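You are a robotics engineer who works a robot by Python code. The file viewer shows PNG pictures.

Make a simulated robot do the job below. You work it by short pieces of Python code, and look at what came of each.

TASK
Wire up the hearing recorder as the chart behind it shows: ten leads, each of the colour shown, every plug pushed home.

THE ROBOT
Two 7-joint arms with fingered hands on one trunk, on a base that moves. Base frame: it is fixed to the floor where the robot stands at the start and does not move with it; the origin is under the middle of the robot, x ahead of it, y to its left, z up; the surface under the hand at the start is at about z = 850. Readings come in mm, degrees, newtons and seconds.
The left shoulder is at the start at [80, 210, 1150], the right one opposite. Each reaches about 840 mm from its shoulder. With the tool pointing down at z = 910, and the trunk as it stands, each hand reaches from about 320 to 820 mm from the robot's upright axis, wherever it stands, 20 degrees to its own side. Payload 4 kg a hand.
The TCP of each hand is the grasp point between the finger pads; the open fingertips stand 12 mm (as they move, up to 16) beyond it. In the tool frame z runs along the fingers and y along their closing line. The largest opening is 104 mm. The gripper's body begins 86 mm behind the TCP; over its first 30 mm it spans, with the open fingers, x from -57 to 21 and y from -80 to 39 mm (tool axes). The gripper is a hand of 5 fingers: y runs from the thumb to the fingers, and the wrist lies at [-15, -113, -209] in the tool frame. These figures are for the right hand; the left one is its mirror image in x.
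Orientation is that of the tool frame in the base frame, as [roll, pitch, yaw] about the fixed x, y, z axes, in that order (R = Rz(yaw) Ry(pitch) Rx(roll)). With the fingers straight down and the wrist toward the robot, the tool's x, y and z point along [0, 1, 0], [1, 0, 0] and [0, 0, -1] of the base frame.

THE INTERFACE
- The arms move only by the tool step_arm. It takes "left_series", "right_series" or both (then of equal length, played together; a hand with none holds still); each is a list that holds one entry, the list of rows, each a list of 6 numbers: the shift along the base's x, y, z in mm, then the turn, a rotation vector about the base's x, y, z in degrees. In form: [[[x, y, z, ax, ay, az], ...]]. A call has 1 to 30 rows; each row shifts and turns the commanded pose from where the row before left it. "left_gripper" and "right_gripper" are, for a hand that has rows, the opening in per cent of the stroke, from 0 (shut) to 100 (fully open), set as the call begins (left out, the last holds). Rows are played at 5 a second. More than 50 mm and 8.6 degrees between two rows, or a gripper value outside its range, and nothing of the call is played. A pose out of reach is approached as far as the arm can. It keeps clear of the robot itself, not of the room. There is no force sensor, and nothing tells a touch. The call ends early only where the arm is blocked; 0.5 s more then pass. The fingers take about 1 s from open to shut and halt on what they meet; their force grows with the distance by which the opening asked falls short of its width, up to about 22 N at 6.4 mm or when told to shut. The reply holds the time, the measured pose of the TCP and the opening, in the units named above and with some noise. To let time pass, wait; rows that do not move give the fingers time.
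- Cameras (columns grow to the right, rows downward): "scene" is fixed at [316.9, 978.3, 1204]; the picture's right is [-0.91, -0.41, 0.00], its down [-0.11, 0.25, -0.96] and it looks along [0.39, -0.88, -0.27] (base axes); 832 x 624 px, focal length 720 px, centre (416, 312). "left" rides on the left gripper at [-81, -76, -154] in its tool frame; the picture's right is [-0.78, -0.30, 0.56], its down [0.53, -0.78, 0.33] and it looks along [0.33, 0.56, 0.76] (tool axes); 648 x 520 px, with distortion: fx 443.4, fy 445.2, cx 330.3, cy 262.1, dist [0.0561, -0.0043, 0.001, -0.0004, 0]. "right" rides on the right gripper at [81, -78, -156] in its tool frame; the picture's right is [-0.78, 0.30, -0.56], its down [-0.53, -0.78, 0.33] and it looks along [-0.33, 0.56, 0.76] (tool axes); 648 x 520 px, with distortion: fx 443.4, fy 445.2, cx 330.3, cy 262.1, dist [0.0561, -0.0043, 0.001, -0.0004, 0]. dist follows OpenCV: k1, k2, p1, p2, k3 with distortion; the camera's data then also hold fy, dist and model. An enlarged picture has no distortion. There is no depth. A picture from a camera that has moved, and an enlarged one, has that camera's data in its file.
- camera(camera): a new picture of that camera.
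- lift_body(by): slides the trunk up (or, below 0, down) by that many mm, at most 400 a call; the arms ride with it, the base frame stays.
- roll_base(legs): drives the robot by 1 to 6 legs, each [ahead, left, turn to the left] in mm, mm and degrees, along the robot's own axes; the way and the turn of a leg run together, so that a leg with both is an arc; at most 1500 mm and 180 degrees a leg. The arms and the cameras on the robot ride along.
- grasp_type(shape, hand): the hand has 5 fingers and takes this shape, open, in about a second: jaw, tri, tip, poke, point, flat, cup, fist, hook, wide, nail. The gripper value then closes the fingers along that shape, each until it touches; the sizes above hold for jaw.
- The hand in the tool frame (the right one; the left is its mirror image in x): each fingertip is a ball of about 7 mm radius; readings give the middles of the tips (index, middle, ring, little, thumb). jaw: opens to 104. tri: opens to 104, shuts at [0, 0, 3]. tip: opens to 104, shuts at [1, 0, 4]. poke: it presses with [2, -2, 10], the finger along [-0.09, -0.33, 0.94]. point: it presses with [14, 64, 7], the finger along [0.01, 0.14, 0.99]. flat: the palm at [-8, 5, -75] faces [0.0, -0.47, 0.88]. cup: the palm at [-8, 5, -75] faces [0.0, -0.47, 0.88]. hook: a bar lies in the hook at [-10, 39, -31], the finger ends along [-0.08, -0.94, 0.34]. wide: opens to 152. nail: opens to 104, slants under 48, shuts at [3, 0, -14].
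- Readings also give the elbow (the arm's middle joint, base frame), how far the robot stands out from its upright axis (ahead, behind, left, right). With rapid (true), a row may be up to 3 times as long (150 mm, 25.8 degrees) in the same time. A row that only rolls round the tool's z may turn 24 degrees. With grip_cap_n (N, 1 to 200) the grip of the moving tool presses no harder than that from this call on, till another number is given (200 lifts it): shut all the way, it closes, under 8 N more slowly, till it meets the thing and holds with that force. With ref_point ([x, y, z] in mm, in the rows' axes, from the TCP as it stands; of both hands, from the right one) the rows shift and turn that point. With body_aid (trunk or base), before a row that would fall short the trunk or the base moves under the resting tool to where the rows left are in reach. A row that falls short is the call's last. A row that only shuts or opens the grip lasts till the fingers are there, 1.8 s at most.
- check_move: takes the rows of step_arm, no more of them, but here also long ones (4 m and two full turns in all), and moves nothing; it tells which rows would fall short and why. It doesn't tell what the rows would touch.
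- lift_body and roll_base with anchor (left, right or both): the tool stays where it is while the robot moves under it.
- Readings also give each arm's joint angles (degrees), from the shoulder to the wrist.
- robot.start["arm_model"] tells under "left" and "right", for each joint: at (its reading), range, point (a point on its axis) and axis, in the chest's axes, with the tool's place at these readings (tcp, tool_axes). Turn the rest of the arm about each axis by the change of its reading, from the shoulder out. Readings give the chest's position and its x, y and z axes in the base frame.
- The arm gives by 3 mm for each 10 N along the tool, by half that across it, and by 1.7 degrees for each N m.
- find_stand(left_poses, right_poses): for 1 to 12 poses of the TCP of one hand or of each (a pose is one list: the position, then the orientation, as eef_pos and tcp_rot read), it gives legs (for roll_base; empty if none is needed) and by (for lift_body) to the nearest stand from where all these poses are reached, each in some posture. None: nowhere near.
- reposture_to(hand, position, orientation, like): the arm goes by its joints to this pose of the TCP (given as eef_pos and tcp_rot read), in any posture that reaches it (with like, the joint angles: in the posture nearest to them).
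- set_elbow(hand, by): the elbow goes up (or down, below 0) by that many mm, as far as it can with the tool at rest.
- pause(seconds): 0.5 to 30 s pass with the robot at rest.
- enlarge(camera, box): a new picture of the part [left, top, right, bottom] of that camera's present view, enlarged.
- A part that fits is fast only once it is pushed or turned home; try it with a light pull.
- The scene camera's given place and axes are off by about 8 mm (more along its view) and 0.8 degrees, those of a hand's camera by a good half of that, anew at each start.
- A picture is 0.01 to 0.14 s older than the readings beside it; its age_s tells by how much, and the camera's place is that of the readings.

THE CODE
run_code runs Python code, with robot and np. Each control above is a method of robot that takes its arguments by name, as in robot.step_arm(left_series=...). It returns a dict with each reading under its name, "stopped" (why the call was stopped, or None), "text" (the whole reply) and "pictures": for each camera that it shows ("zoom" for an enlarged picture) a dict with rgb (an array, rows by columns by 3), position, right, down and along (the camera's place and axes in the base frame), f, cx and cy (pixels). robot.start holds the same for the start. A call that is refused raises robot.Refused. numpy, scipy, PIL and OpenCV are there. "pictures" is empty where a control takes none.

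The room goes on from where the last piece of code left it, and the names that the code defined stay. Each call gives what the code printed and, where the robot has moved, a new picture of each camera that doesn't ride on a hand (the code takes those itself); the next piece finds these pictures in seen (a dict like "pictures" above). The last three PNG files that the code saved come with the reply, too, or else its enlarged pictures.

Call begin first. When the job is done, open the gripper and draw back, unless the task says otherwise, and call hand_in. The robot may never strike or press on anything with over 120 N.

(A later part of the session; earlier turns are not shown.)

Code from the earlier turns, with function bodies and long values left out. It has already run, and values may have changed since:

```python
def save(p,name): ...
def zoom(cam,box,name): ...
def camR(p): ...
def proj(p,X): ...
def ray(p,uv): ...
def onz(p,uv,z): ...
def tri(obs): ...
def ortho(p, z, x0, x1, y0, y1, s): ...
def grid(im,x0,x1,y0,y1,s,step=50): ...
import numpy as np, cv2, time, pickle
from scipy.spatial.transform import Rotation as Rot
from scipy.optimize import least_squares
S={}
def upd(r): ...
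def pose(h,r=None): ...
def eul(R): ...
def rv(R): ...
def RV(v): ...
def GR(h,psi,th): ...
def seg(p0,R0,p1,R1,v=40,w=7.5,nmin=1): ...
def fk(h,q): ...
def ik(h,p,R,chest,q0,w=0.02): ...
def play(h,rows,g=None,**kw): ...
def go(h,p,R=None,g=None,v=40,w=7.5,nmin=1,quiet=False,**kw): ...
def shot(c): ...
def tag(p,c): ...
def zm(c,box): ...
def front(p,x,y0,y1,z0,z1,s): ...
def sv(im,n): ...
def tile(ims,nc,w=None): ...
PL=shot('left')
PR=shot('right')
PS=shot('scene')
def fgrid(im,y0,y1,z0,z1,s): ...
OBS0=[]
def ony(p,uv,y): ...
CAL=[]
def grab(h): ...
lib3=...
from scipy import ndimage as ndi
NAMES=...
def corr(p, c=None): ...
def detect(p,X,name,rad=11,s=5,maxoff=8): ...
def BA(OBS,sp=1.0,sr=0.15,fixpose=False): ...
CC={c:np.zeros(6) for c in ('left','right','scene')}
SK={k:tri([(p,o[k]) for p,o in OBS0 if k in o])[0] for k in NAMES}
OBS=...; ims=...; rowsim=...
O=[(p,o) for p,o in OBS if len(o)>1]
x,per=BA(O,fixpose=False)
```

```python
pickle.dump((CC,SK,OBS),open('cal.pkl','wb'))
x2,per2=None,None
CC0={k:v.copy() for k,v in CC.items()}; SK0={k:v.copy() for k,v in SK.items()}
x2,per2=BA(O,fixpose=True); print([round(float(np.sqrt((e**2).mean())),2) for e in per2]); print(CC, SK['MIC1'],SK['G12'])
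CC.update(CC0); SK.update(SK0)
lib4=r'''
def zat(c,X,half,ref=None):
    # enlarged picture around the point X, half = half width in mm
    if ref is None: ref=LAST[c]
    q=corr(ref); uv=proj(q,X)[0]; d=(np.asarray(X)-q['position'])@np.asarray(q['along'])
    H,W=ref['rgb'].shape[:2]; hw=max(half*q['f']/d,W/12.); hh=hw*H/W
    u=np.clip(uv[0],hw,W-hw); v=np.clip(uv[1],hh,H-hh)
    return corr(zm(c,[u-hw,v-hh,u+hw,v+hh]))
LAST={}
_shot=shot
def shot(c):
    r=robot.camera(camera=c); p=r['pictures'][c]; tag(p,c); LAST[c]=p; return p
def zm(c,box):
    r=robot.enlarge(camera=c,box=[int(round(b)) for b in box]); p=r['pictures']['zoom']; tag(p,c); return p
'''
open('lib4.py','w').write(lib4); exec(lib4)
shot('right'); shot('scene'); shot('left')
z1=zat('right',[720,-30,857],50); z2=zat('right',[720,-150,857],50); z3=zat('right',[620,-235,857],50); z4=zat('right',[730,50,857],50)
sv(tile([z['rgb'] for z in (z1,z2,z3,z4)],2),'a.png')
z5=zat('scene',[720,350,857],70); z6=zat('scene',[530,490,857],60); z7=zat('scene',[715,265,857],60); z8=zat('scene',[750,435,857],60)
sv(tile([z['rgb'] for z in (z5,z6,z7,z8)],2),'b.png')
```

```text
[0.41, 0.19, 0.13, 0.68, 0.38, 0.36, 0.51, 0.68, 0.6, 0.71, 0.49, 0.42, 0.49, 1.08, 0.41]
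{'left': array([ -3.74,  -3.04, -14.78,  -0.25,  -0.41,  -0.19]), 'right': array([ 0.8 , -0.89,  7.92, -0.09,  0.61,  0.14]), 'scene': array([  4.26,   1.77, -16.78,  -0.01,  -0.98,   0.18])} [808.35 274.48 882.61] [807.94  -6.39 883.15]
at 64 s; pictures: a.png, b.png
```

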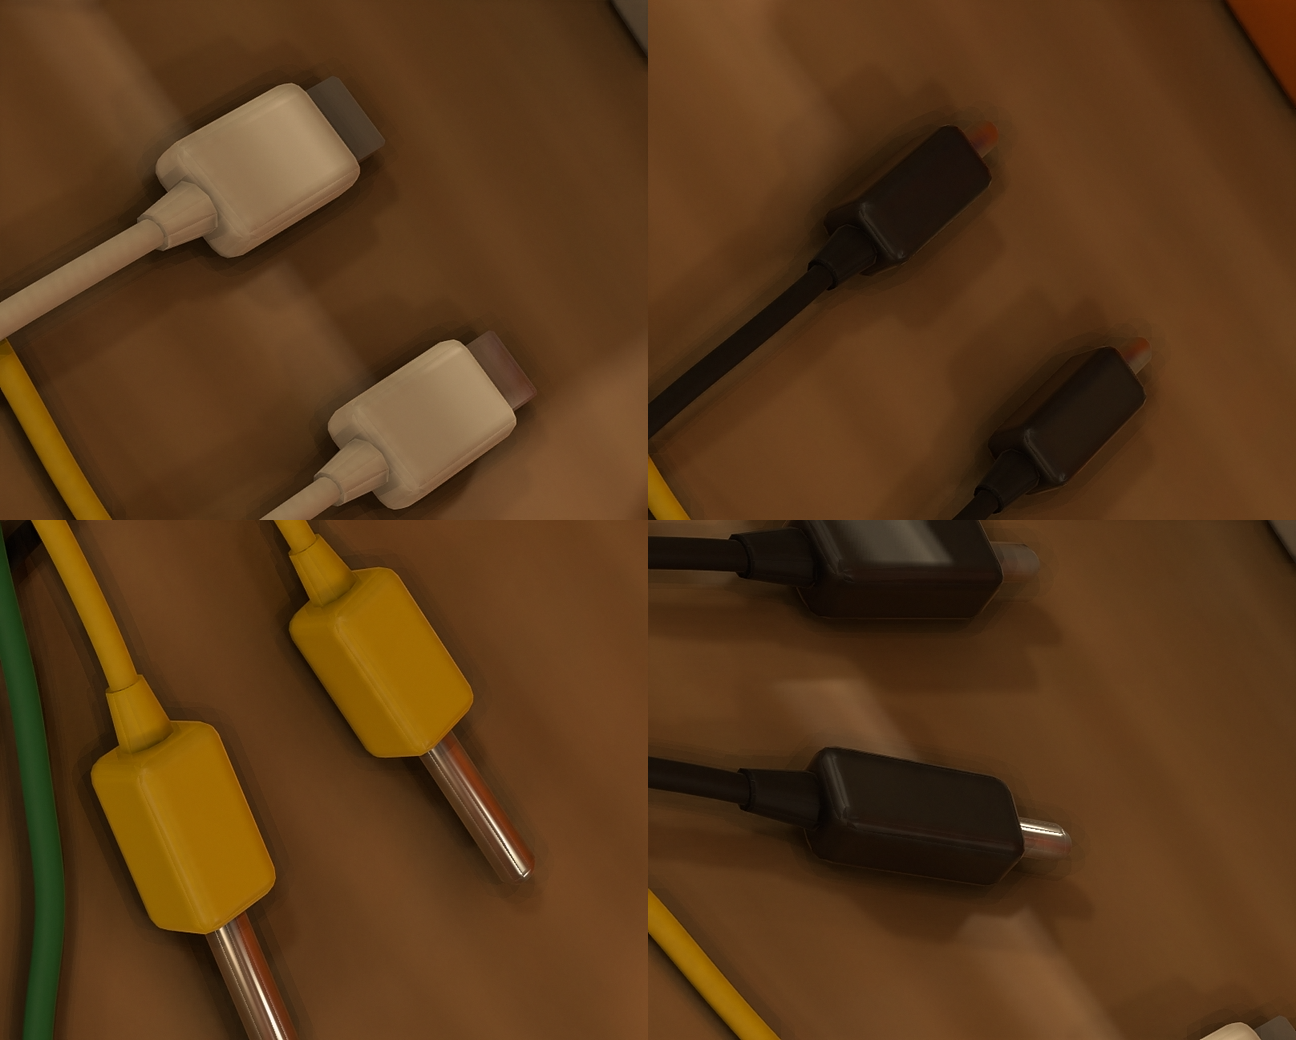

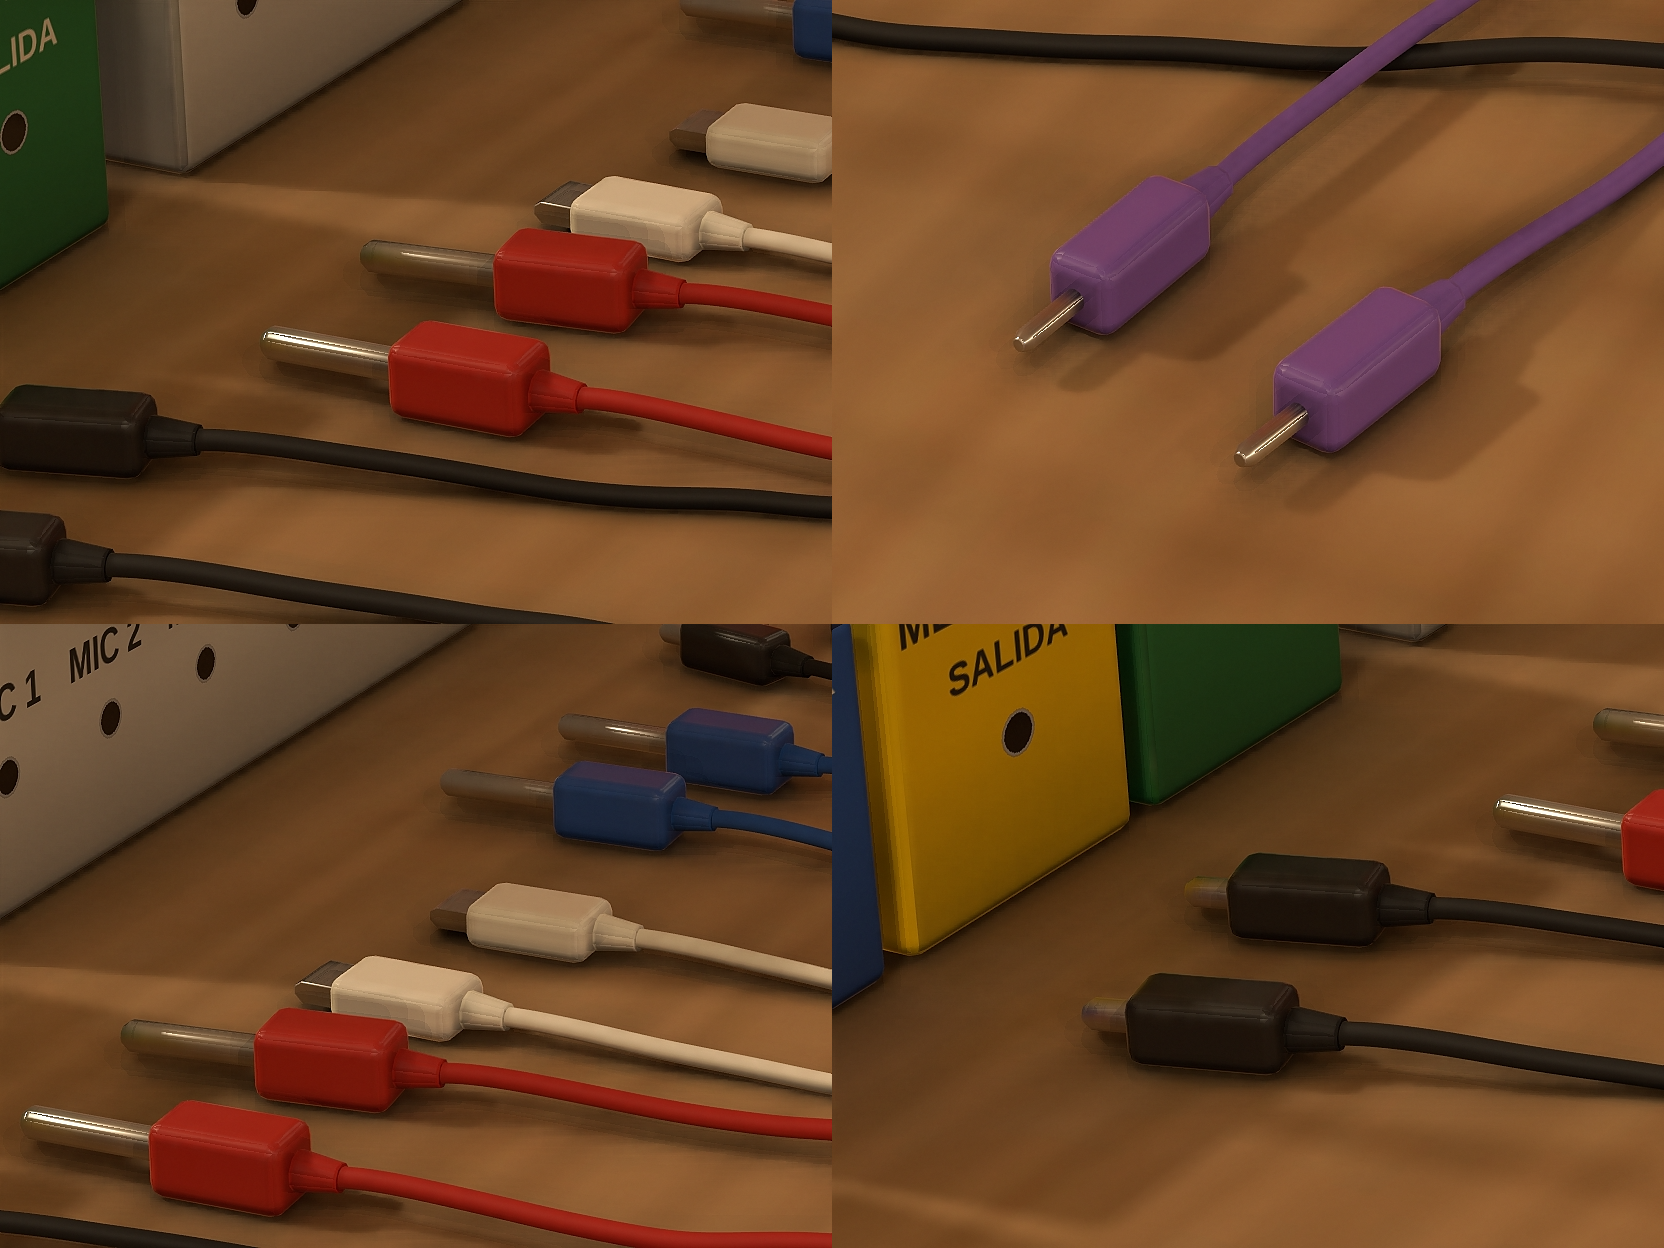

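```python
lib5=r'''
from scipy.spatial import ConvexHull
DIM={'jack':dict(L=28,W=16,H=16,r=2.0,PL=28,pw=3.15,ph=3.15,RL=10,r1=4.0,r2=2.9),
     'dc':dict(L=28,W=13,H=13,r=2.0,PL=9,pw=2.75,ph=2.75,RL=10,r1=4.0,r2=2.9),
     'mini':dict(L=28,W=12,H=12,r=2.0,PL=15,pw=1.75,ph=1.75,RL=10,r1=4.0,r2=2.9),
     'usb':dict(L=26,W=18,H=11,r=2.0,PL=8,pw=6,ph=2.25,RL=10,r1=4.0,r2=2.9)}
_oc=[]
for a in np.linspace(0,np.pi/2,4):
    for b in np.linspace(0,np.pi/2,4): _oc.append([np.cos(a)*np.cos(b),np.cos(a)*np.sin(b),np.sin(a)])
_oc=np.unique(np.round(_oc,6),axis=0); _an=np.linspace(0,2*np.pi,24,endpoint=False)
def parts(kind,d=None):
    d=d or DIM[kind]; L,W,H,r=d['L'],d['W'],d['H'],d['r']
    body=np.vstack([(np.array([L/2-r,W/2-r,H/2-r])+_oc*r)*[sx,sy,sz]+[-L/2,0,0] for sx in(1,-1) for sy in(1,-1) for sz in(1,-1)])
    ring=lambda x,a:np.c_[np.full(24,x),a*np.cos(_an),a*np.sin(_an)]
    if kind=='usb':
        rr=lambda x,a,b:np.array([[x,a,b],[x,-a,b],[x,-a,-b],[x,a,-b]])
        pin=np.vstack([rr(0,d['pw'],d['ph']),rr(d['PL']-1.0,d['pw'],d['ph']),rr(d['PL'],d['pw']-0.6,d['ph']-0.6)])
    else:
        pin=np.vstack([ring(0,d['pw']),ring(d['PL']-d['pw']*0.6,d['pw']),ring(d['PL'],d['pw']*0.62)])
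    rel=np.vstack([ring(-L,d['r1']),ring(-L-d['RL'],d['r2'])])
    return [body,pin,rel]
def contour(p,P,R,prt,step=5):
    # silhouette samples: (part, index a, index b, fraction), uv, outward normal
    uvs=[proj(p,x@R.T+P) for x in prt]; hs=[ConvexHull(u) for u in uvs]; out=[]
    for k,(u,h) in enumerate(zip(uvs,hs)):
        vs=h.vertices; nx=np.roll(vs,-1); ln=np.linalg.norm(u[nx]-u[vs],axis=1); cs=np.r_[0,np.cumsum(ln)]
        s=np.arange(0,cs[-1],step); j=np.clip(np.searchsorted(cs,s,side='right')-1,0,len(vs)-1); f=(s-cs[j])/np.maximum(ln[j],1e-9)
        a,b=vs[j],nx[j]; pt=u[a]*(1-f[:,None])+u[b]*f[:,None]; t=(u[b]-u[a])/np.maximum(ln[j],1e-9)[:,None]; n=np.c_[t[:,1],-t[:,0]]
        ok=np.ones(len(s),bool)
        for k2,h2 in enumerate(hs):
            if k2!=k: ok&=(pt@h2.equations[:,:2].T+h2.equations[:,2]).max(1)>2.0
        out.append((a[ok],b[ok],f[ok],pt[ok],n[ok]))
    return out
def feat(p):
    if 'ft' not in p:
        im=p['rgb'].astype('float32'); l=np.log(cv2.GaussianBlur(im,(0,0),1.0)+12); m=l.mean(2,keepdims=True)
        p['ft']=np.concatenate([m*0.8,(l-m)*1.6],2).astype('float32')
    return p['ft']
def occl(p,uv,X,caps):
    # True where a capsule hides (or nearly hides) the point X
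    o=np.asarray(p['position']); bad=np.zeros(len(X),bool); D=X-o; dist=np.linalg.norm(D,axis=1); D=D/dist[:,None]
    for a,b,r in caps:
        for t in np.linspace(0,1,8):
            c=a*(1-t)+b*t-o; al=D@c; per=np.sqrt(np.maximum(c@c-al**2,0)); bad|=(per<r)&(al<dist+4)
    return bad
def edges(p,P,R,prt,rng_mm,caps=None):
    ft=feat(p); H,W=ft.shape[:2]; sc=p['f']/((P-p['position'])@np.asarray(p['along'])); rng=max(3,int(rng_mm*sc)); res=[]
    for k,(a,b,f,pt,n) in enumerate(contour(p,P,R,prt,step=max(2,0.7*sc))):
        if len(a)==0: res.append((a,b,f,pt,n,f)); continue
        ts=np.arange(-rng-3,rng+4); U=(pt[:,None,:]+ts[None,:,None]*n[:,None,:]).astype('float32'); tg=np.c_[-n[:,1],n[:,0]].astype('float32')
        pr=sum(cv2.remap(ft,U[...,0]+j*tg[:,0:1],U[...,1]+j*tg[:,1:2],cv2.INTER_LINEAR,borderMode=cv2.BORDER_REPLICATE) for j in(-2,0,2))/3
        g=np.linalg.norm(pr[:,4:]+pr[:,3:-1]-pr[:,1:-3]-pr[:,:-4],axis=2)/2; t2=ts[2:-2]
        sco=g*np.exp(-0.5*(t2/(0.9*rng))**2); j=np.clip(sco[:,1:-1].argmax(1)+1,1,len(t2)-2); i=np.arange(len(a))
        g0,g1,g2=g[i,j-1],g[i,j],g[i,j+1]; den=g0-2*g1+g2; off=t2[j]+np.clip(np.where(den<-1e-6,0.5*(g0-g2)/np.minimum(den,-1e-6),0),-1,1)
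        ok=(pt[:,0]>4)&(pt[:,0]<W-5)&(pt[:,1]>4)&(pt[:,1]<H-5)&(g1>0.05)&(g1>=g0)&(g1>=g2)
        if caps:
            X=(prt[k][a]*(1-f[:,None])+prt[k][b]*f[:,None])@R.T+P; ok&=~occl(p,pt,X,caps)
        w=np.clip(g1/0.25,0,1)
        res.append((a[ok],b[ok],f[ok],(pt+off[:,None]*n)[ok],n[ok],w[ok]))
    return res,sc
def fitplug(views,kind,P,R,free=(),rngs=(3,2,1.2,0.7,0.5),prior=(5,5,5,15,15,15),caps=None,flat=None,pw=(1,0.7,0.7)):
    d=dict(DIM[kind]); P0=np.array(P,float); R0=R.copy(); x=np.r_[np.zeros(6),[d[k] for k in free]]; prior=np.array(prior,float)
    def un(x):
        dd=dict(d); dd.update(zip(free,x[6:])); Rn=R0@RV(x[3:6]); c=np.array([-d['L']/2,0,0])
        return P0+R0@c+x[:3]-Rn@c,Rn,dd
    for rg in rngs:
        P,R,dd=un(x); prt=parts(kind,dd); E=[edges(p,P,R,prt,rg,caps) for p in views]
        def f(x):
            P,R,dd=un(x); pr=parts(kind,dd) if free else prt; out=[]
            for p,(ed,sc) in zip(views,E):
                for k,(a,b,fr,pt,n,w) in enumerate(ed):
                    if len(a)==0: continue
                    X=pr[k][a]*(1-fr[:,None])+pr[k][b]*fr[:,None]
                    e=((proj(p,X@R.T+P)-pt)*n).sum(1)/sc/(0.25*rg)
                    out.append(np.sign(e)*np.sqrt(np.log1p(e*e))*w*pw[k])
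            out.append(x[:6]/prior); out.append((x[6:]-np.array([d[k] for k in free]))/3)
            if flat is not None: out.append([(P[2]-dd['H']/2-flat)*5])
            return np.concatenate(out)
        s=least_squares(f,x,max_nfev=12); x=s.x
    P,R,dd=un(x); inl=[]
    for p,(ed,sc) in zip(views,E):
        pr=parts(kind,dd); es=[np.abs(((proj(p,(pr[k][a]*(1-fr[:,None])+pr[k][b]*fr[:,None])@R.T+P)-pt)*n).sum(1))/sc for k,(a,b,fr,pt,n,w) in enumerate(ed) if len(a)]
        es=np.concatenate(es) if es else np.array([9.]); inl.append((int((es<0.2).sum()),len(es)))
    return P,R,dd,inl
def overlay(p,kind,P,R,d=None,col=(0,255,255),im=None,gain=1.3):
    if im is None: im=np.clip(p['rgb']*gain,0,255).astype('uint8')
    for a,b,f,pt,n in contour(p,P,R,parts(kind,d),step=5):
        for u,v in pt:
            if abs(u)<5000 and abs(v)<5000: cv2.circle(im,(int(round(u)),int(round(v))),0,col,1); cv2.circle(im,(int(round(u))+1,int(round(v))),0,col,1)
    return im
def Rz(a): return RV([0,0,a])
def ypr(R): return Rot.from_matrix(R).as_euler('ZYX',degrees=True)
def seed(p,uvf,uvr,kind,z0):
    # uvf: pin tip, uvr: end of the cone
    d=DIM[kind]; a=onz(p,uvf,z0+d['H']/2); b=onz(p,uvr,z0+d['H']/2); u=(a-b)/np.linalg.norm(a-b)
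    return (a+b)/2+u*(d['L']+d['RL']-d['PL'])/2, Rz(np.degrees(np.arctan2(u[1],u[0]))), np.linalg.norm(a-b)
'''
open('lib5.py','w').write(lib5); exec(lib5)
s1=zat('scene',[720,-30,857],50); s2=zat('scene',[720,-150,857],50); s3=zat('scene',[620,-235,857],50); s4=zat('scene',[730,50,857],50)
ims=[]
for kind,zz,ss,uf,ur in [('usb',z1,s1,(358,110),(150,232)),('dc',z4,s4,(1068-648,843-520),(745-648,789-520)),('jack',z3,s3,(524,872-520),(303,543-520))]:
    P,R,l=seed(zz,uf,ur,kind,851.5); print(kind,P,ypr(R),l)
    P,R,d,inl=fitplug([zz,ss],kind,P,R,free=('L','W','H','PL','pw','RL','r1','r2','r')+(('ph',) if kind=='usb' else ()),prior=(5,5,5,1,1,15),rngs=(3,3,2,2,1.2,0.7,0.5))
    print(P,ypr(R),{k:round(v,2) for k,v in d.items()},inl,'table',P[2]-d['H']/2)
    ims+=[overlay(zz,kind,P,R,d),overlay(ss,kind,P,R,d)]
sv(tile(ims,2,648),'a.png')
```

```text
usb [734.36 -14.34 857.  ] [2.25 0.   0.  ] 45.62298172277417
[735.09 -14.27 854.68] [ 2.47  1.83 -0.08] {'L': np.float64(27.29), 'W': np.float64(17.26), 'H': np.float64(10.15), 'r': np.float64(3.15), 'PL': np.float64(9.65), 'pw': np.float64(6.0), 'ph': np.float64(2.28), 'RL': np.float64(9.82), 'r1': np.float64(4.01), 'r2': np.float64(2.65)} [(123, 126), (89, 102)] table 849.6081294778144
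dc [719.56  29.89 858.  ] [-26.95   0.     0.  ] 46.10167658567628
[719.24  30.61 856.82] [-27.16   0.03   0.23] {'L': np.float64(27.6), 'W': np.float64(12.43), 'H': np.float64(13.11), 'r': np.float64(2.79), 'PL': np.float64(9.29), 'pw': np.float64(0.93), 'ph': 2.75, 'RL': np.float64(9.16), 'r1': np.float64(3.8), 'r2': np.float64(2.67)} [(127, 132), (56, 77)] table 850.2649768907353
jack [ 637.48 -244.09  859.5 ] [-95.65   0.     0.  ] 66.66992016186104
[ 637.47 -243.24  857.95] [-97.94  -0.49  -1.22] {'L': np.float64(27.34), 'W': np.float64(14.22), 'H': np.float64(14.73), 'r': np.float64(2.52), 'PL': np.float64(29.66), 'pw': np.float64(2.28), 'ph': 3.15, 'RL': np.float64(9.51), 'r1': np.float64(3.81), 'r2': np.float64(2.22)} [(86, 110), (47, 75)] table 850.5827099600652
at 64 s; pictures: a.png
```

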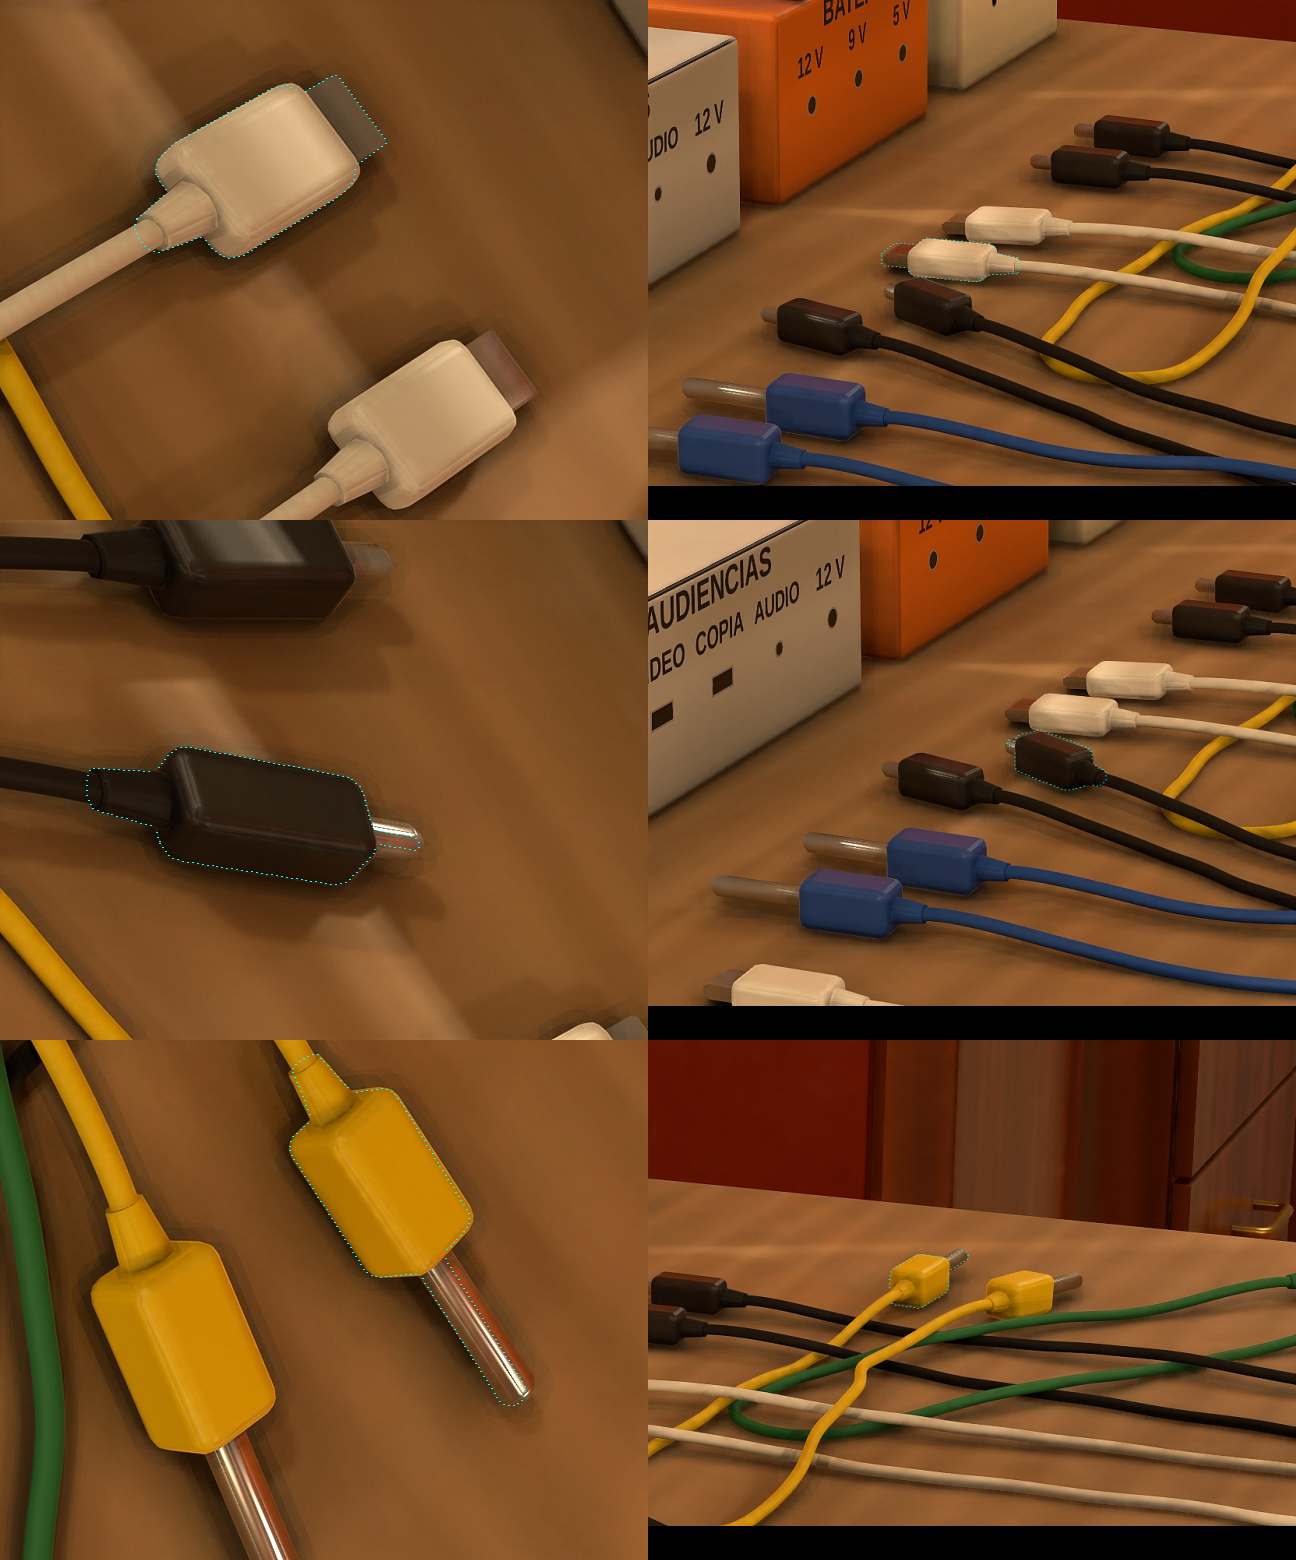

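```python
go('left',[560,380,1060],GR('left',22,45),g=15)
upd(robot.pause(seconds=0.5)); print(S['left_fingertips'],S['left_eef_pos'],S['left_tcp_rot'])
shot('scene'); z=zat('scene',[535,380,1100],110)
P,R=pose('left'); a=Rz(22)[:,0]; im=np.clip(z['rgb']*1.5,0,255).astype('uint8')
for f in range(-60,41,10):
    u=proj(z,[P+a*f+[0,0,-20],P+a*f+[0,0,120]]).astype(int); cv2.line(im,tuple(u[0]),tuple(u[1]),(0,255,255) if f==0 else (0,130,130),1); cv2.putText(im,str(f),tuple(u[0]),0,0.4,(255,255,0),1)
for f in range(-10,111,10):
    u=proj(z,[P+a*-60+[0,0,f],P+a*40+[0,0,f]]).astype(int); cv2.line(im,tuple(u[0]),tuple(u[1]),(0,255,255) if f==0 else (0,130,130),1); cv2.putText(im,str(f),tuple(u[0]),0,0.4,(255,255,0),1)
for t in S['left_fingertips']:
    u=proj(z,P+R@t)[0].astype(int); cv2.circle(im,tuple(u),int(7*z['f']/np.linalg.norm(P-z['position'])),(255,0,255),1)
sv(im,'a.png')
p=shot('left'); z2=zm('left',[180,180,420,400]); z2=corr(z2); im=np.clip(z2['rgb']*1.5,0,255).astype('uint8')
for t in S['left_fingertips']:
    u=proj(z2,P+R@t)[0].astype(int); cv2.circle(im,tuple(u),int(7*z2['f']/np.linalg.norm(P-z2['position'])),(255,0,255),1)
sv(im,'b.png')
```

```text
left at [ 560.9  381.1 1058.2] err [ 0.9  1.1 -1.8] [-0.07  0.19 -0.2 ] w 13.6 q [ 62.  61. -37.  92.  72. -84. -78.]
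[[0.3, 15.3, 3.2], [8.5, -4.3, -47.2], [25.6, -6.8, -54.7], [36.1, -8.0, -61.8], [-0.9, -15.4, 2.4]] [560.5, 381.1, 1058.3] [180.0, -44.7, 21.9]
at 66 s; pictures: scene, a.png, b.png
```

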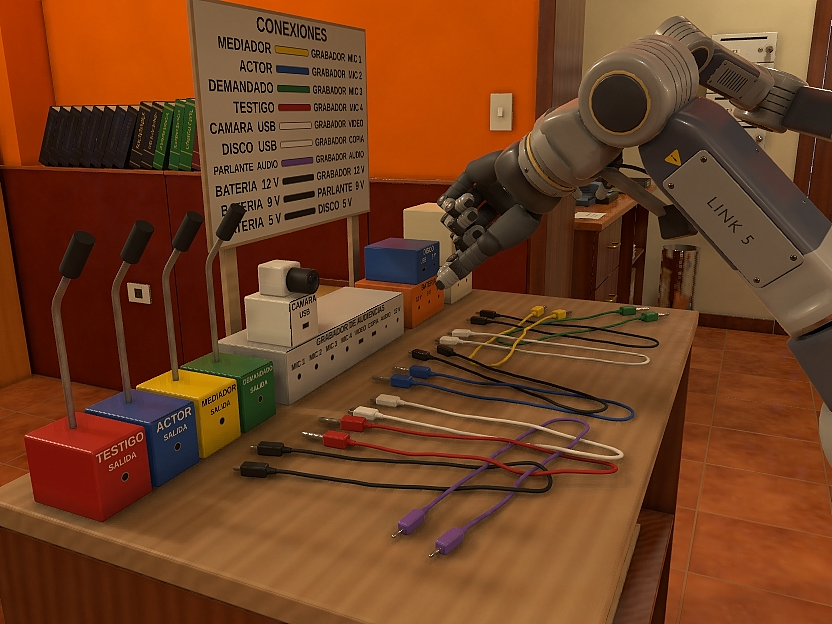

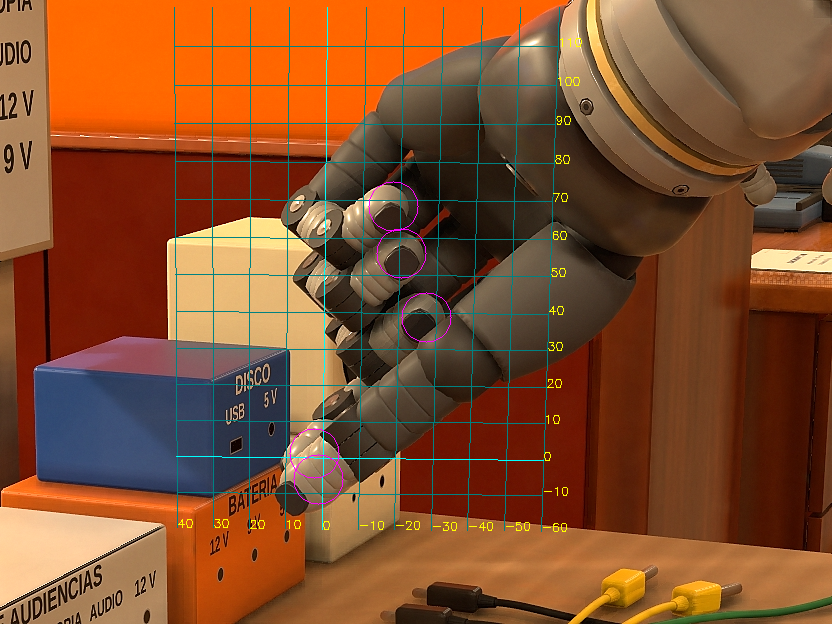

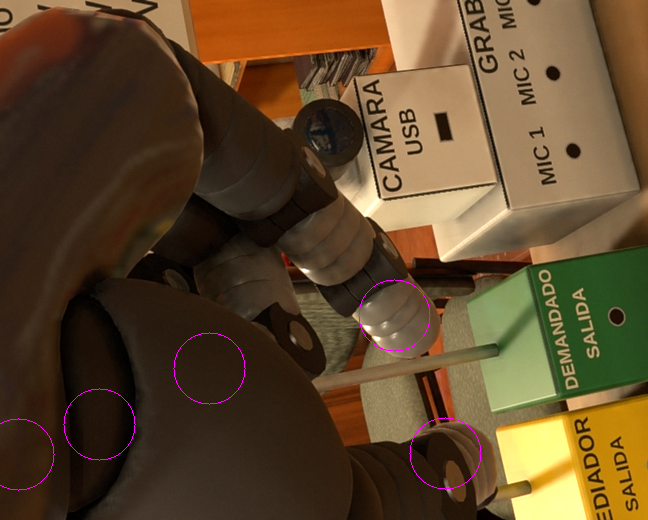

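```python
box=[380,225,519,329]
z0=corr(zm('scene',box)); Pt=np.array([560,380,1060.]); uv=proj(z0,Pt)[0].astype(int); print(uv)
T=z0['rgb'][uv[1]-25:uv[1]+45,uv[0]-5:uv[0]+60]
sc=z0['f']/((Pt-z0['position'])@np.asarray(z0['along']))
def track():
    z=zm('scene',box); m=cv2.matchTemplate(z['rgb'],T,cv2.TM_CCOEFF_NORMED); j,i=np.unravel_index(m.argmax(),m.shape)
    di=0.5*(m[j,i-1]-m[j,i+1])/(m[j,i-1]-2*m[j,i]+m[j,i+1]); dj=0.5*(m[j-1,i]-m[j+1,i])/(m[j-1,i]-2*m[j,i]+m[j+1,i])
    return np.array([i+di-(uv[0]-5),j+dj-(uv[1]-25)])/sc, m.max()
a=Rz(22)[:,0]; cum=np.zeros(3); P00=pose('left')[0]
for d in [a*0,a*0.5,a*0.5,a*1,a*-1,a*-1,[0,0,.5],[0,0,.5],[0,0,1],[0,0,-1],[0,0,-1],[0,0,40],[0,0,-40],a*-40,a*40]:
    d=np.array(d,float); cum+=d
    play('left',[[*map(float,d),0,0,0]])
    if np.linalg.norm(cum)>20: continue
    e=(proj(z0,Pt+cum)[0]-proj(z0,Pt)[0])/sc; tr,q=track()
    print(cum,'exp',e,'got',tr,round(float(q),2),'reading',pose('left')[0]-P00,S['t'],S['chest position'])
```

```text
[420 278]
[0. 0. 0.] exp [0. 0.] got [ 0.13 -0.15] 0.99 reading [-0.1 -0.1  0.2] 65.9 [3.1, 1.0, 1153.2]
[0.46 0.19 0.  ] exp [-0.5 -0. ] got [-0.41 -0.65] 0.98 reading [-0.5 -1.3 -0.1] 66.6 [3.1, 1.0, 1153.2]
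[0.93 0.37 0.  ] exp [-1.   -0.01] got [-0.63 -0.76] 0.99 reading [-0.4 -1.1  0. ] 66.8 [3.1, 1.1, 1153.2]
[1.85 0.75 0.  ] exp [-2.   -0.02] got [-2.36 -0.95] 0.98 reading [ 1.7  1.6 -0.3] 67.5 [3.1, 1.1, 1153.2]
[0.93 0.37 0.  ] exp [-1.   -0.01] got [-1.57 -1.71] 0.99 reading [1.5 0.2 0.7] 68.0 [3.0, 1.1, 1153.2]
[0. 0. 0.] exp [0. 0.] got [-0.85 -1.8 ] 0.98 reading [ 0.6 -1.3  2.2] 68.5 [3.1, 1.1, 1153.2]
[0.  0.  0.5] exp [ 0.01 -0.49] got [-0.43 -1.89] 0.99 reading [ 0.5 -1.3  2.1] 68.8 [3.1, 1.1, 1153.2]
[0. 0. 1.] exp [ 0.01 -0.98] got [-0.74 -2.84] 0.99 reading [ 1.5 -1.3  2.8] 69.3 [3.1, 1.1, 1153.2]
[0. 0. 2.] exp [ 0.02 -1.96] got [-1.1  -4.16] 0.98 reading [0.6 0.1 3. ] 69.8 [3.1, 1.1, 1153.2]
[0. 0. 1.] exp [ 0.01 -0.98] got [-0.32 -3.29] 0.99 reading [ 0.7 -0.2  2.1] 70.2 [3.1, 1.1, 1153.2]
[0. 0. 0.] exp [0. 0.] got [-0.67 -1.36] 0.98 reading [ 0.  -1.1  1.4] 70.7 [3.1, 1.1, 1153.2]
[0. 0. 0.] exp [0. 0.] got [-1.71 -2.94] 0.99 reading [1.1 2.  2. ] 72.2 [4.0, 0.2, 1153.9]
[0. 0. 0.] exp [0. 0.] got [-2.48 -2.38] 0.98 reading [ 3.  -0.4  0.8] 74.1 [4.2, 1.1, 1151.9]
at 74 s; pictures: scene, 144_zoom.png, 147_zoom.png, 150_zoom.png
```

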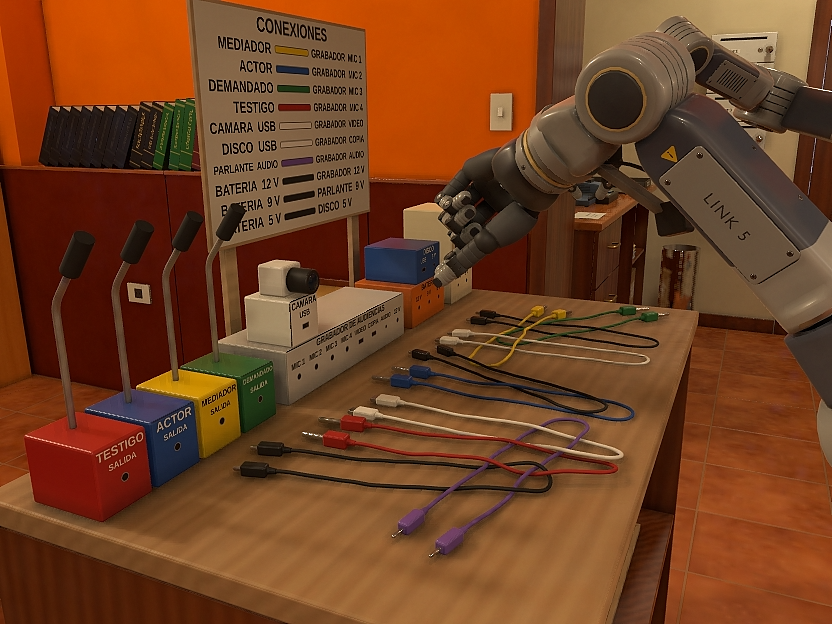

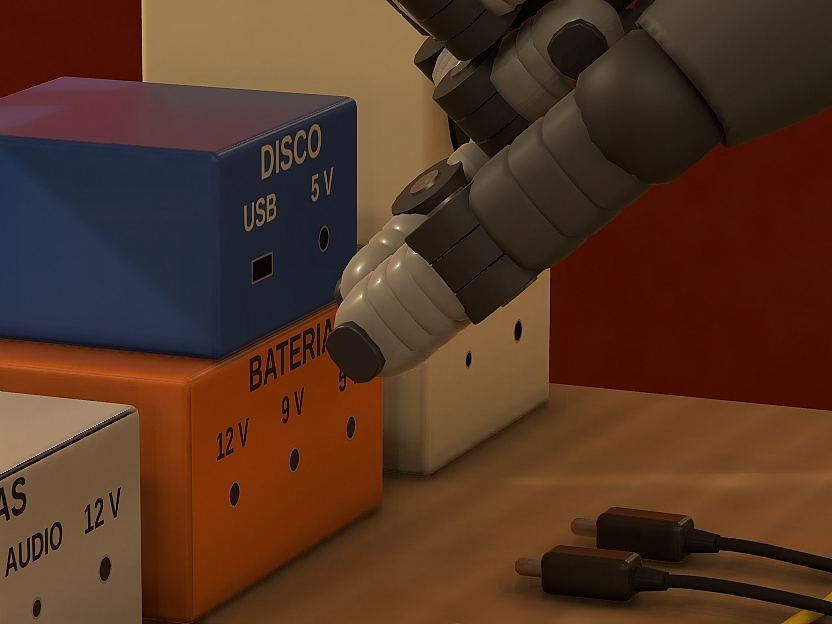

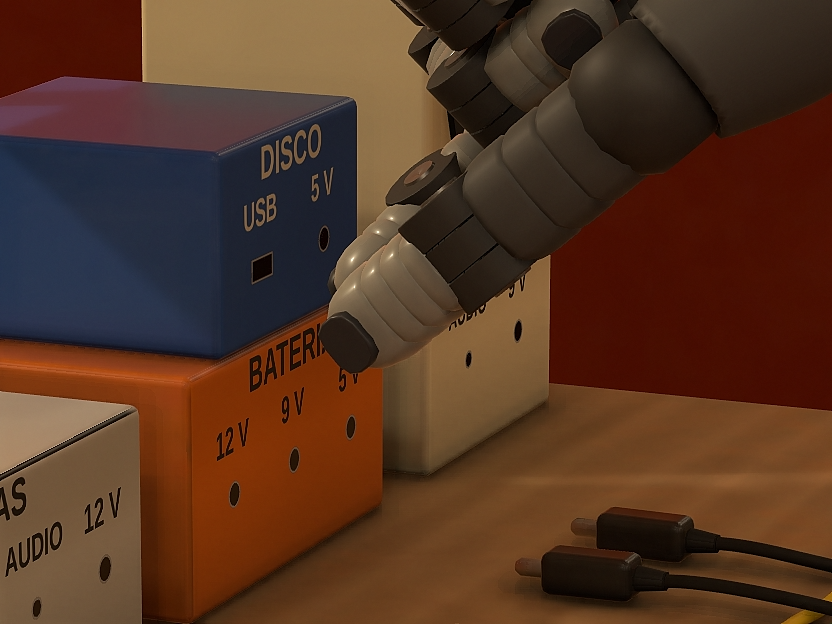

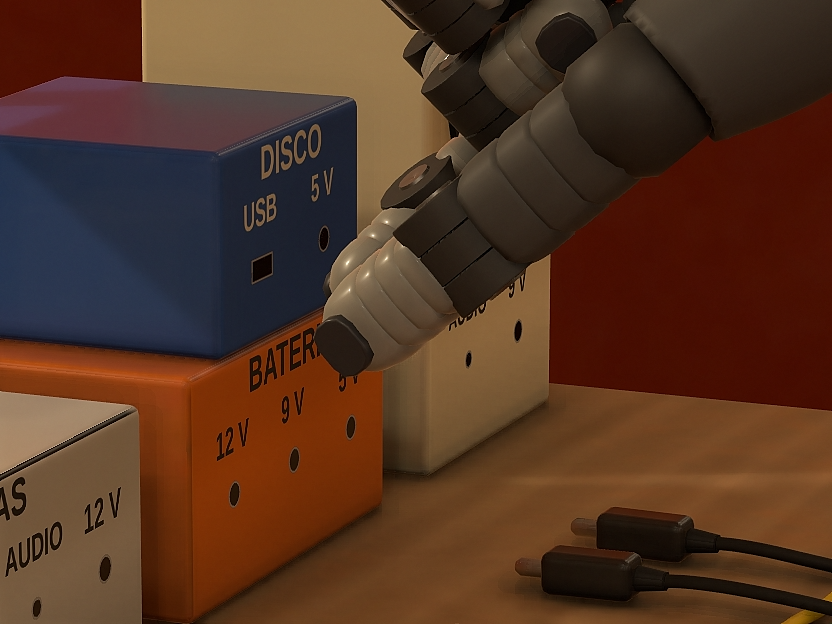

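```python
go('left',[480,480,1150],GR('left',90,-5))
p1=shot('left')
go('left',[400,520,1150],GR('left',160,0))
p2=shot('left')
go('left',[480,400,1150],GR('left',60,25))
go('right',[440,-330,1150],GR('right',-140,-5))
p3=shot('right')
go('right',[520,-250,1120],GR('right',-60,25))
sv(tile([p1['rgb'],p2['rgb'],p3['rgb']],3,520),'a.png'); print(S['stands out'])
```

```text
left at [ 477.4  480.3 1149.7] err [-2.6  0.3 -0.3] [0.3 0.  0.1] w 13.6 q [  69.   87.  -35.   72.   73. -104.   -4.]
left at [ 401.2  520.1 1150.9] err [1.2 0.1 0.9] [-0.  0.  0.] w 13.6 q [  84.  104.  -59.   90.   66. -110.   67.]
left at [ 479.5  398.5 1149.7] err [-0.5 -1.5 -0.3] [-0.   -0.21 -0.08] w 13.6 q [ 78.  97. -52.  95.  87. -86. -20.]
right at [ 466.5 -281.7 1131.6] err [ 26.5  48.3 -18.4] [-5.67  1.74 17.79] w 21.9 q [  55.  100.  -53.  105.   67. -116.   70.]
right at [ 518.4 -251.3 1117.9] err [-1.6 -1.3 -2.1] [-0.18  0.11  0.22] w 21.9 q [ 55.  96. -58. 102.  72. -89.   6.]
[559.0, 270.0, 566.0, 538.0]
at 88 s; pictures: scene, a.png
```

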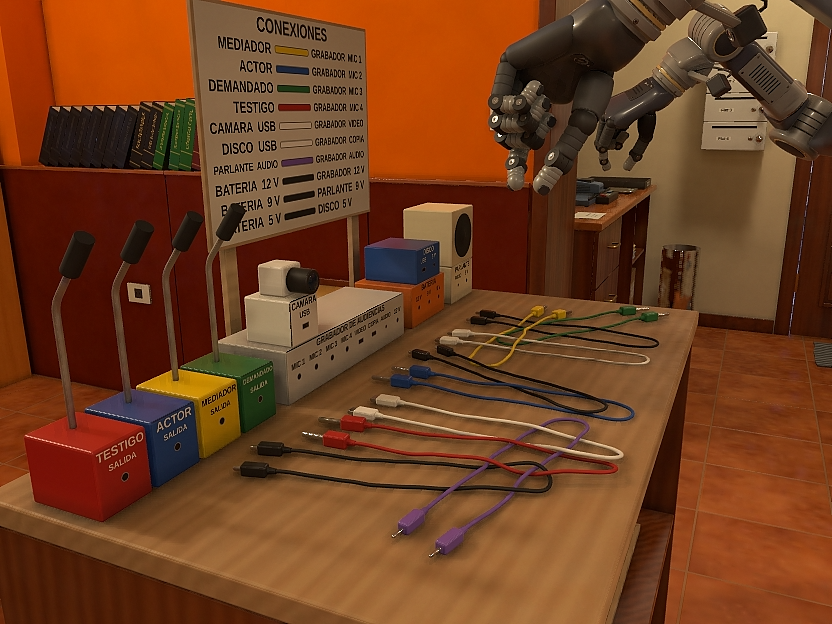

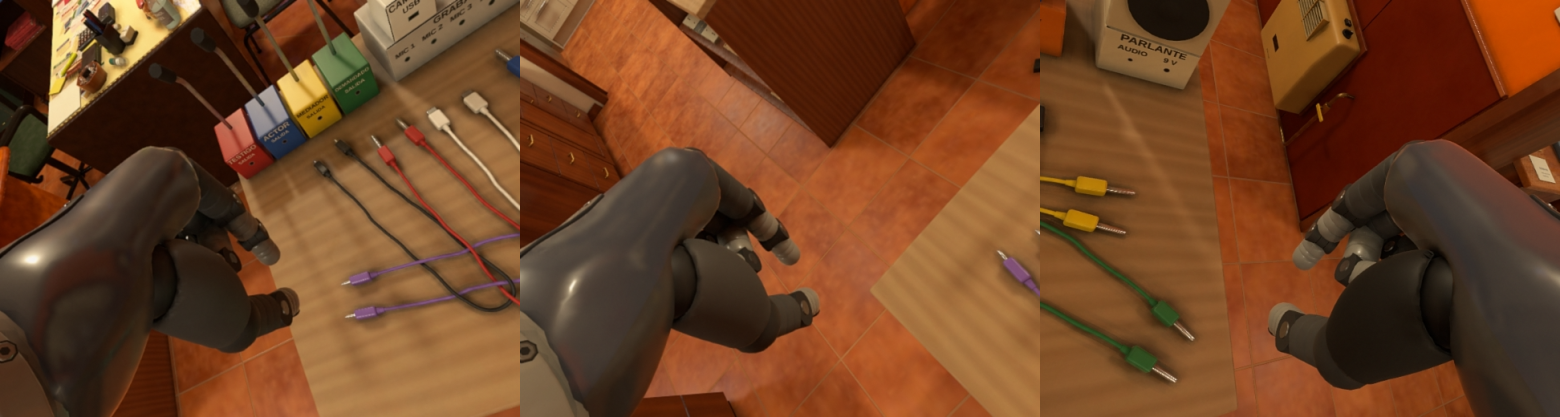

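```python
ZT=850.2
print(onz(corr(p2),(386,181),0),onz(corr(p2),(440,361),ZT),onz(corr(p2),(250,492),0),onz(corr(p3),(325,285),0),onz(corr(p3),(245,510),ZT),onz(corr(PS),(699,311),ZT),onz(corr(PS),(606,622),ZT),onz(corr(PS),(641,524),ZT-25))
r=upd(robot.roll_base(legs=[[65,0,0]])); print(r['text'])
```

```text
[ 604.02 1566.93    0.  ] [382.92 598.88 850.2 ] [-547.11 1134.57    0.  ] [  900.52 -1192.77     0.  ] [ 378.5  -373.91  850.2 ] [ 377.64 -382.75  850.2 ] [373.53 534.28 850.2 ] [373.63 349.87 825.2 ]
t: 89.2
left_eef_pos: [543.4, 398.3, 1149.7]
left_tcp_rot: [179.9, -25.0, 60.0]
left_gripper_width: 13.6
left_shape: tip
left_fingertips: [[0.3, 15.3, 3.2], [8.5, -4.3, -47.2], [25.6, -6.8, -54.7], [36.1, -8.0, -61.8], [-0.9, -15.4, 2.4]]
left_joint angles: [78.5, 96.5, -52.1, 96.0, 86.8, -85.2, -19.4]
left_elbow: [189.4, 504.7, 1171.6]
right_eef_pos: [585.7, -250.6, 1116.8]
right_tcp_rot: [-179.9, 25.1, 120.2]
right_gripper_width: 21.9
right_shape: tip
right_fingertips: [[0.1, 17.7, 3.7], [-8.8, -2.9, -47.5], [-25.2, -6.8, -55.9], [-37.0, -7.5, -61.8], [0.2, -18.0, 3.1]]
right_joint angles: [55.3, 96.5, -58.1, 102.5, 71.7, -89.0, 5.7]
right_elbow: [303.1, -468.6, 1171.9]
trunk travel left (down, up): [-525.0, 315.0]
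robot x, y, heading: [64.3, 0.5, 0.1]
stands out: [559.0, 270.0, 566.0, 538.0]
chest position: [67.6, 0.3, 1150.6]
chest axes: [[1.0, 0.0, -0.0025], [0.0, 1.0, -0.0004], [0.0025, 0.0004, 1.0]]
at 89 s; pictures: scene
```

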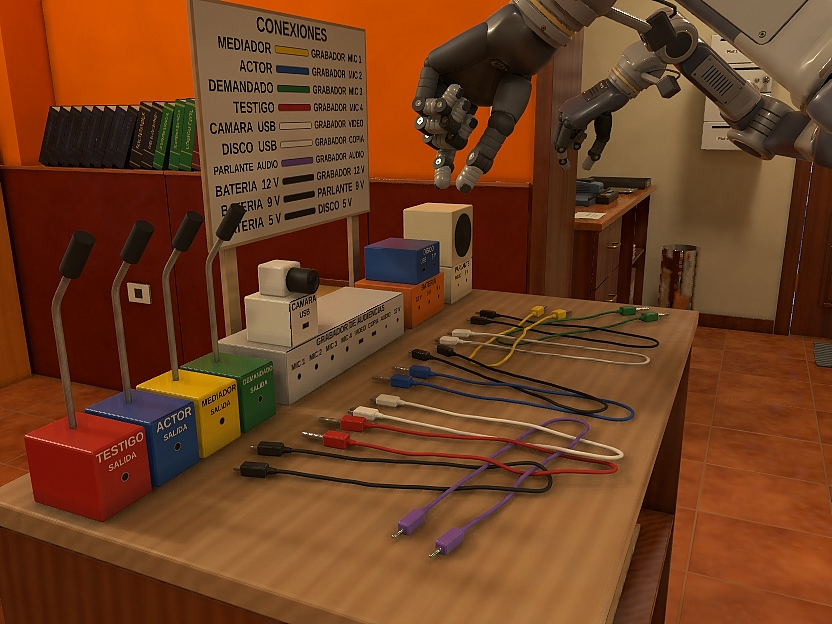

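```python
shot('scene')
a=zat('scene',[520,130,855],130); b=zat('scene',[490,310,855],130); c=zat('scene',[600,-90,855],150)
sv(tile([np.clip(x['rgb']*1.4,0,255).astype('uint8') for x in (a,b,c)],2),'a.png')
```

```text
at 89 s; pictures: a.png
```

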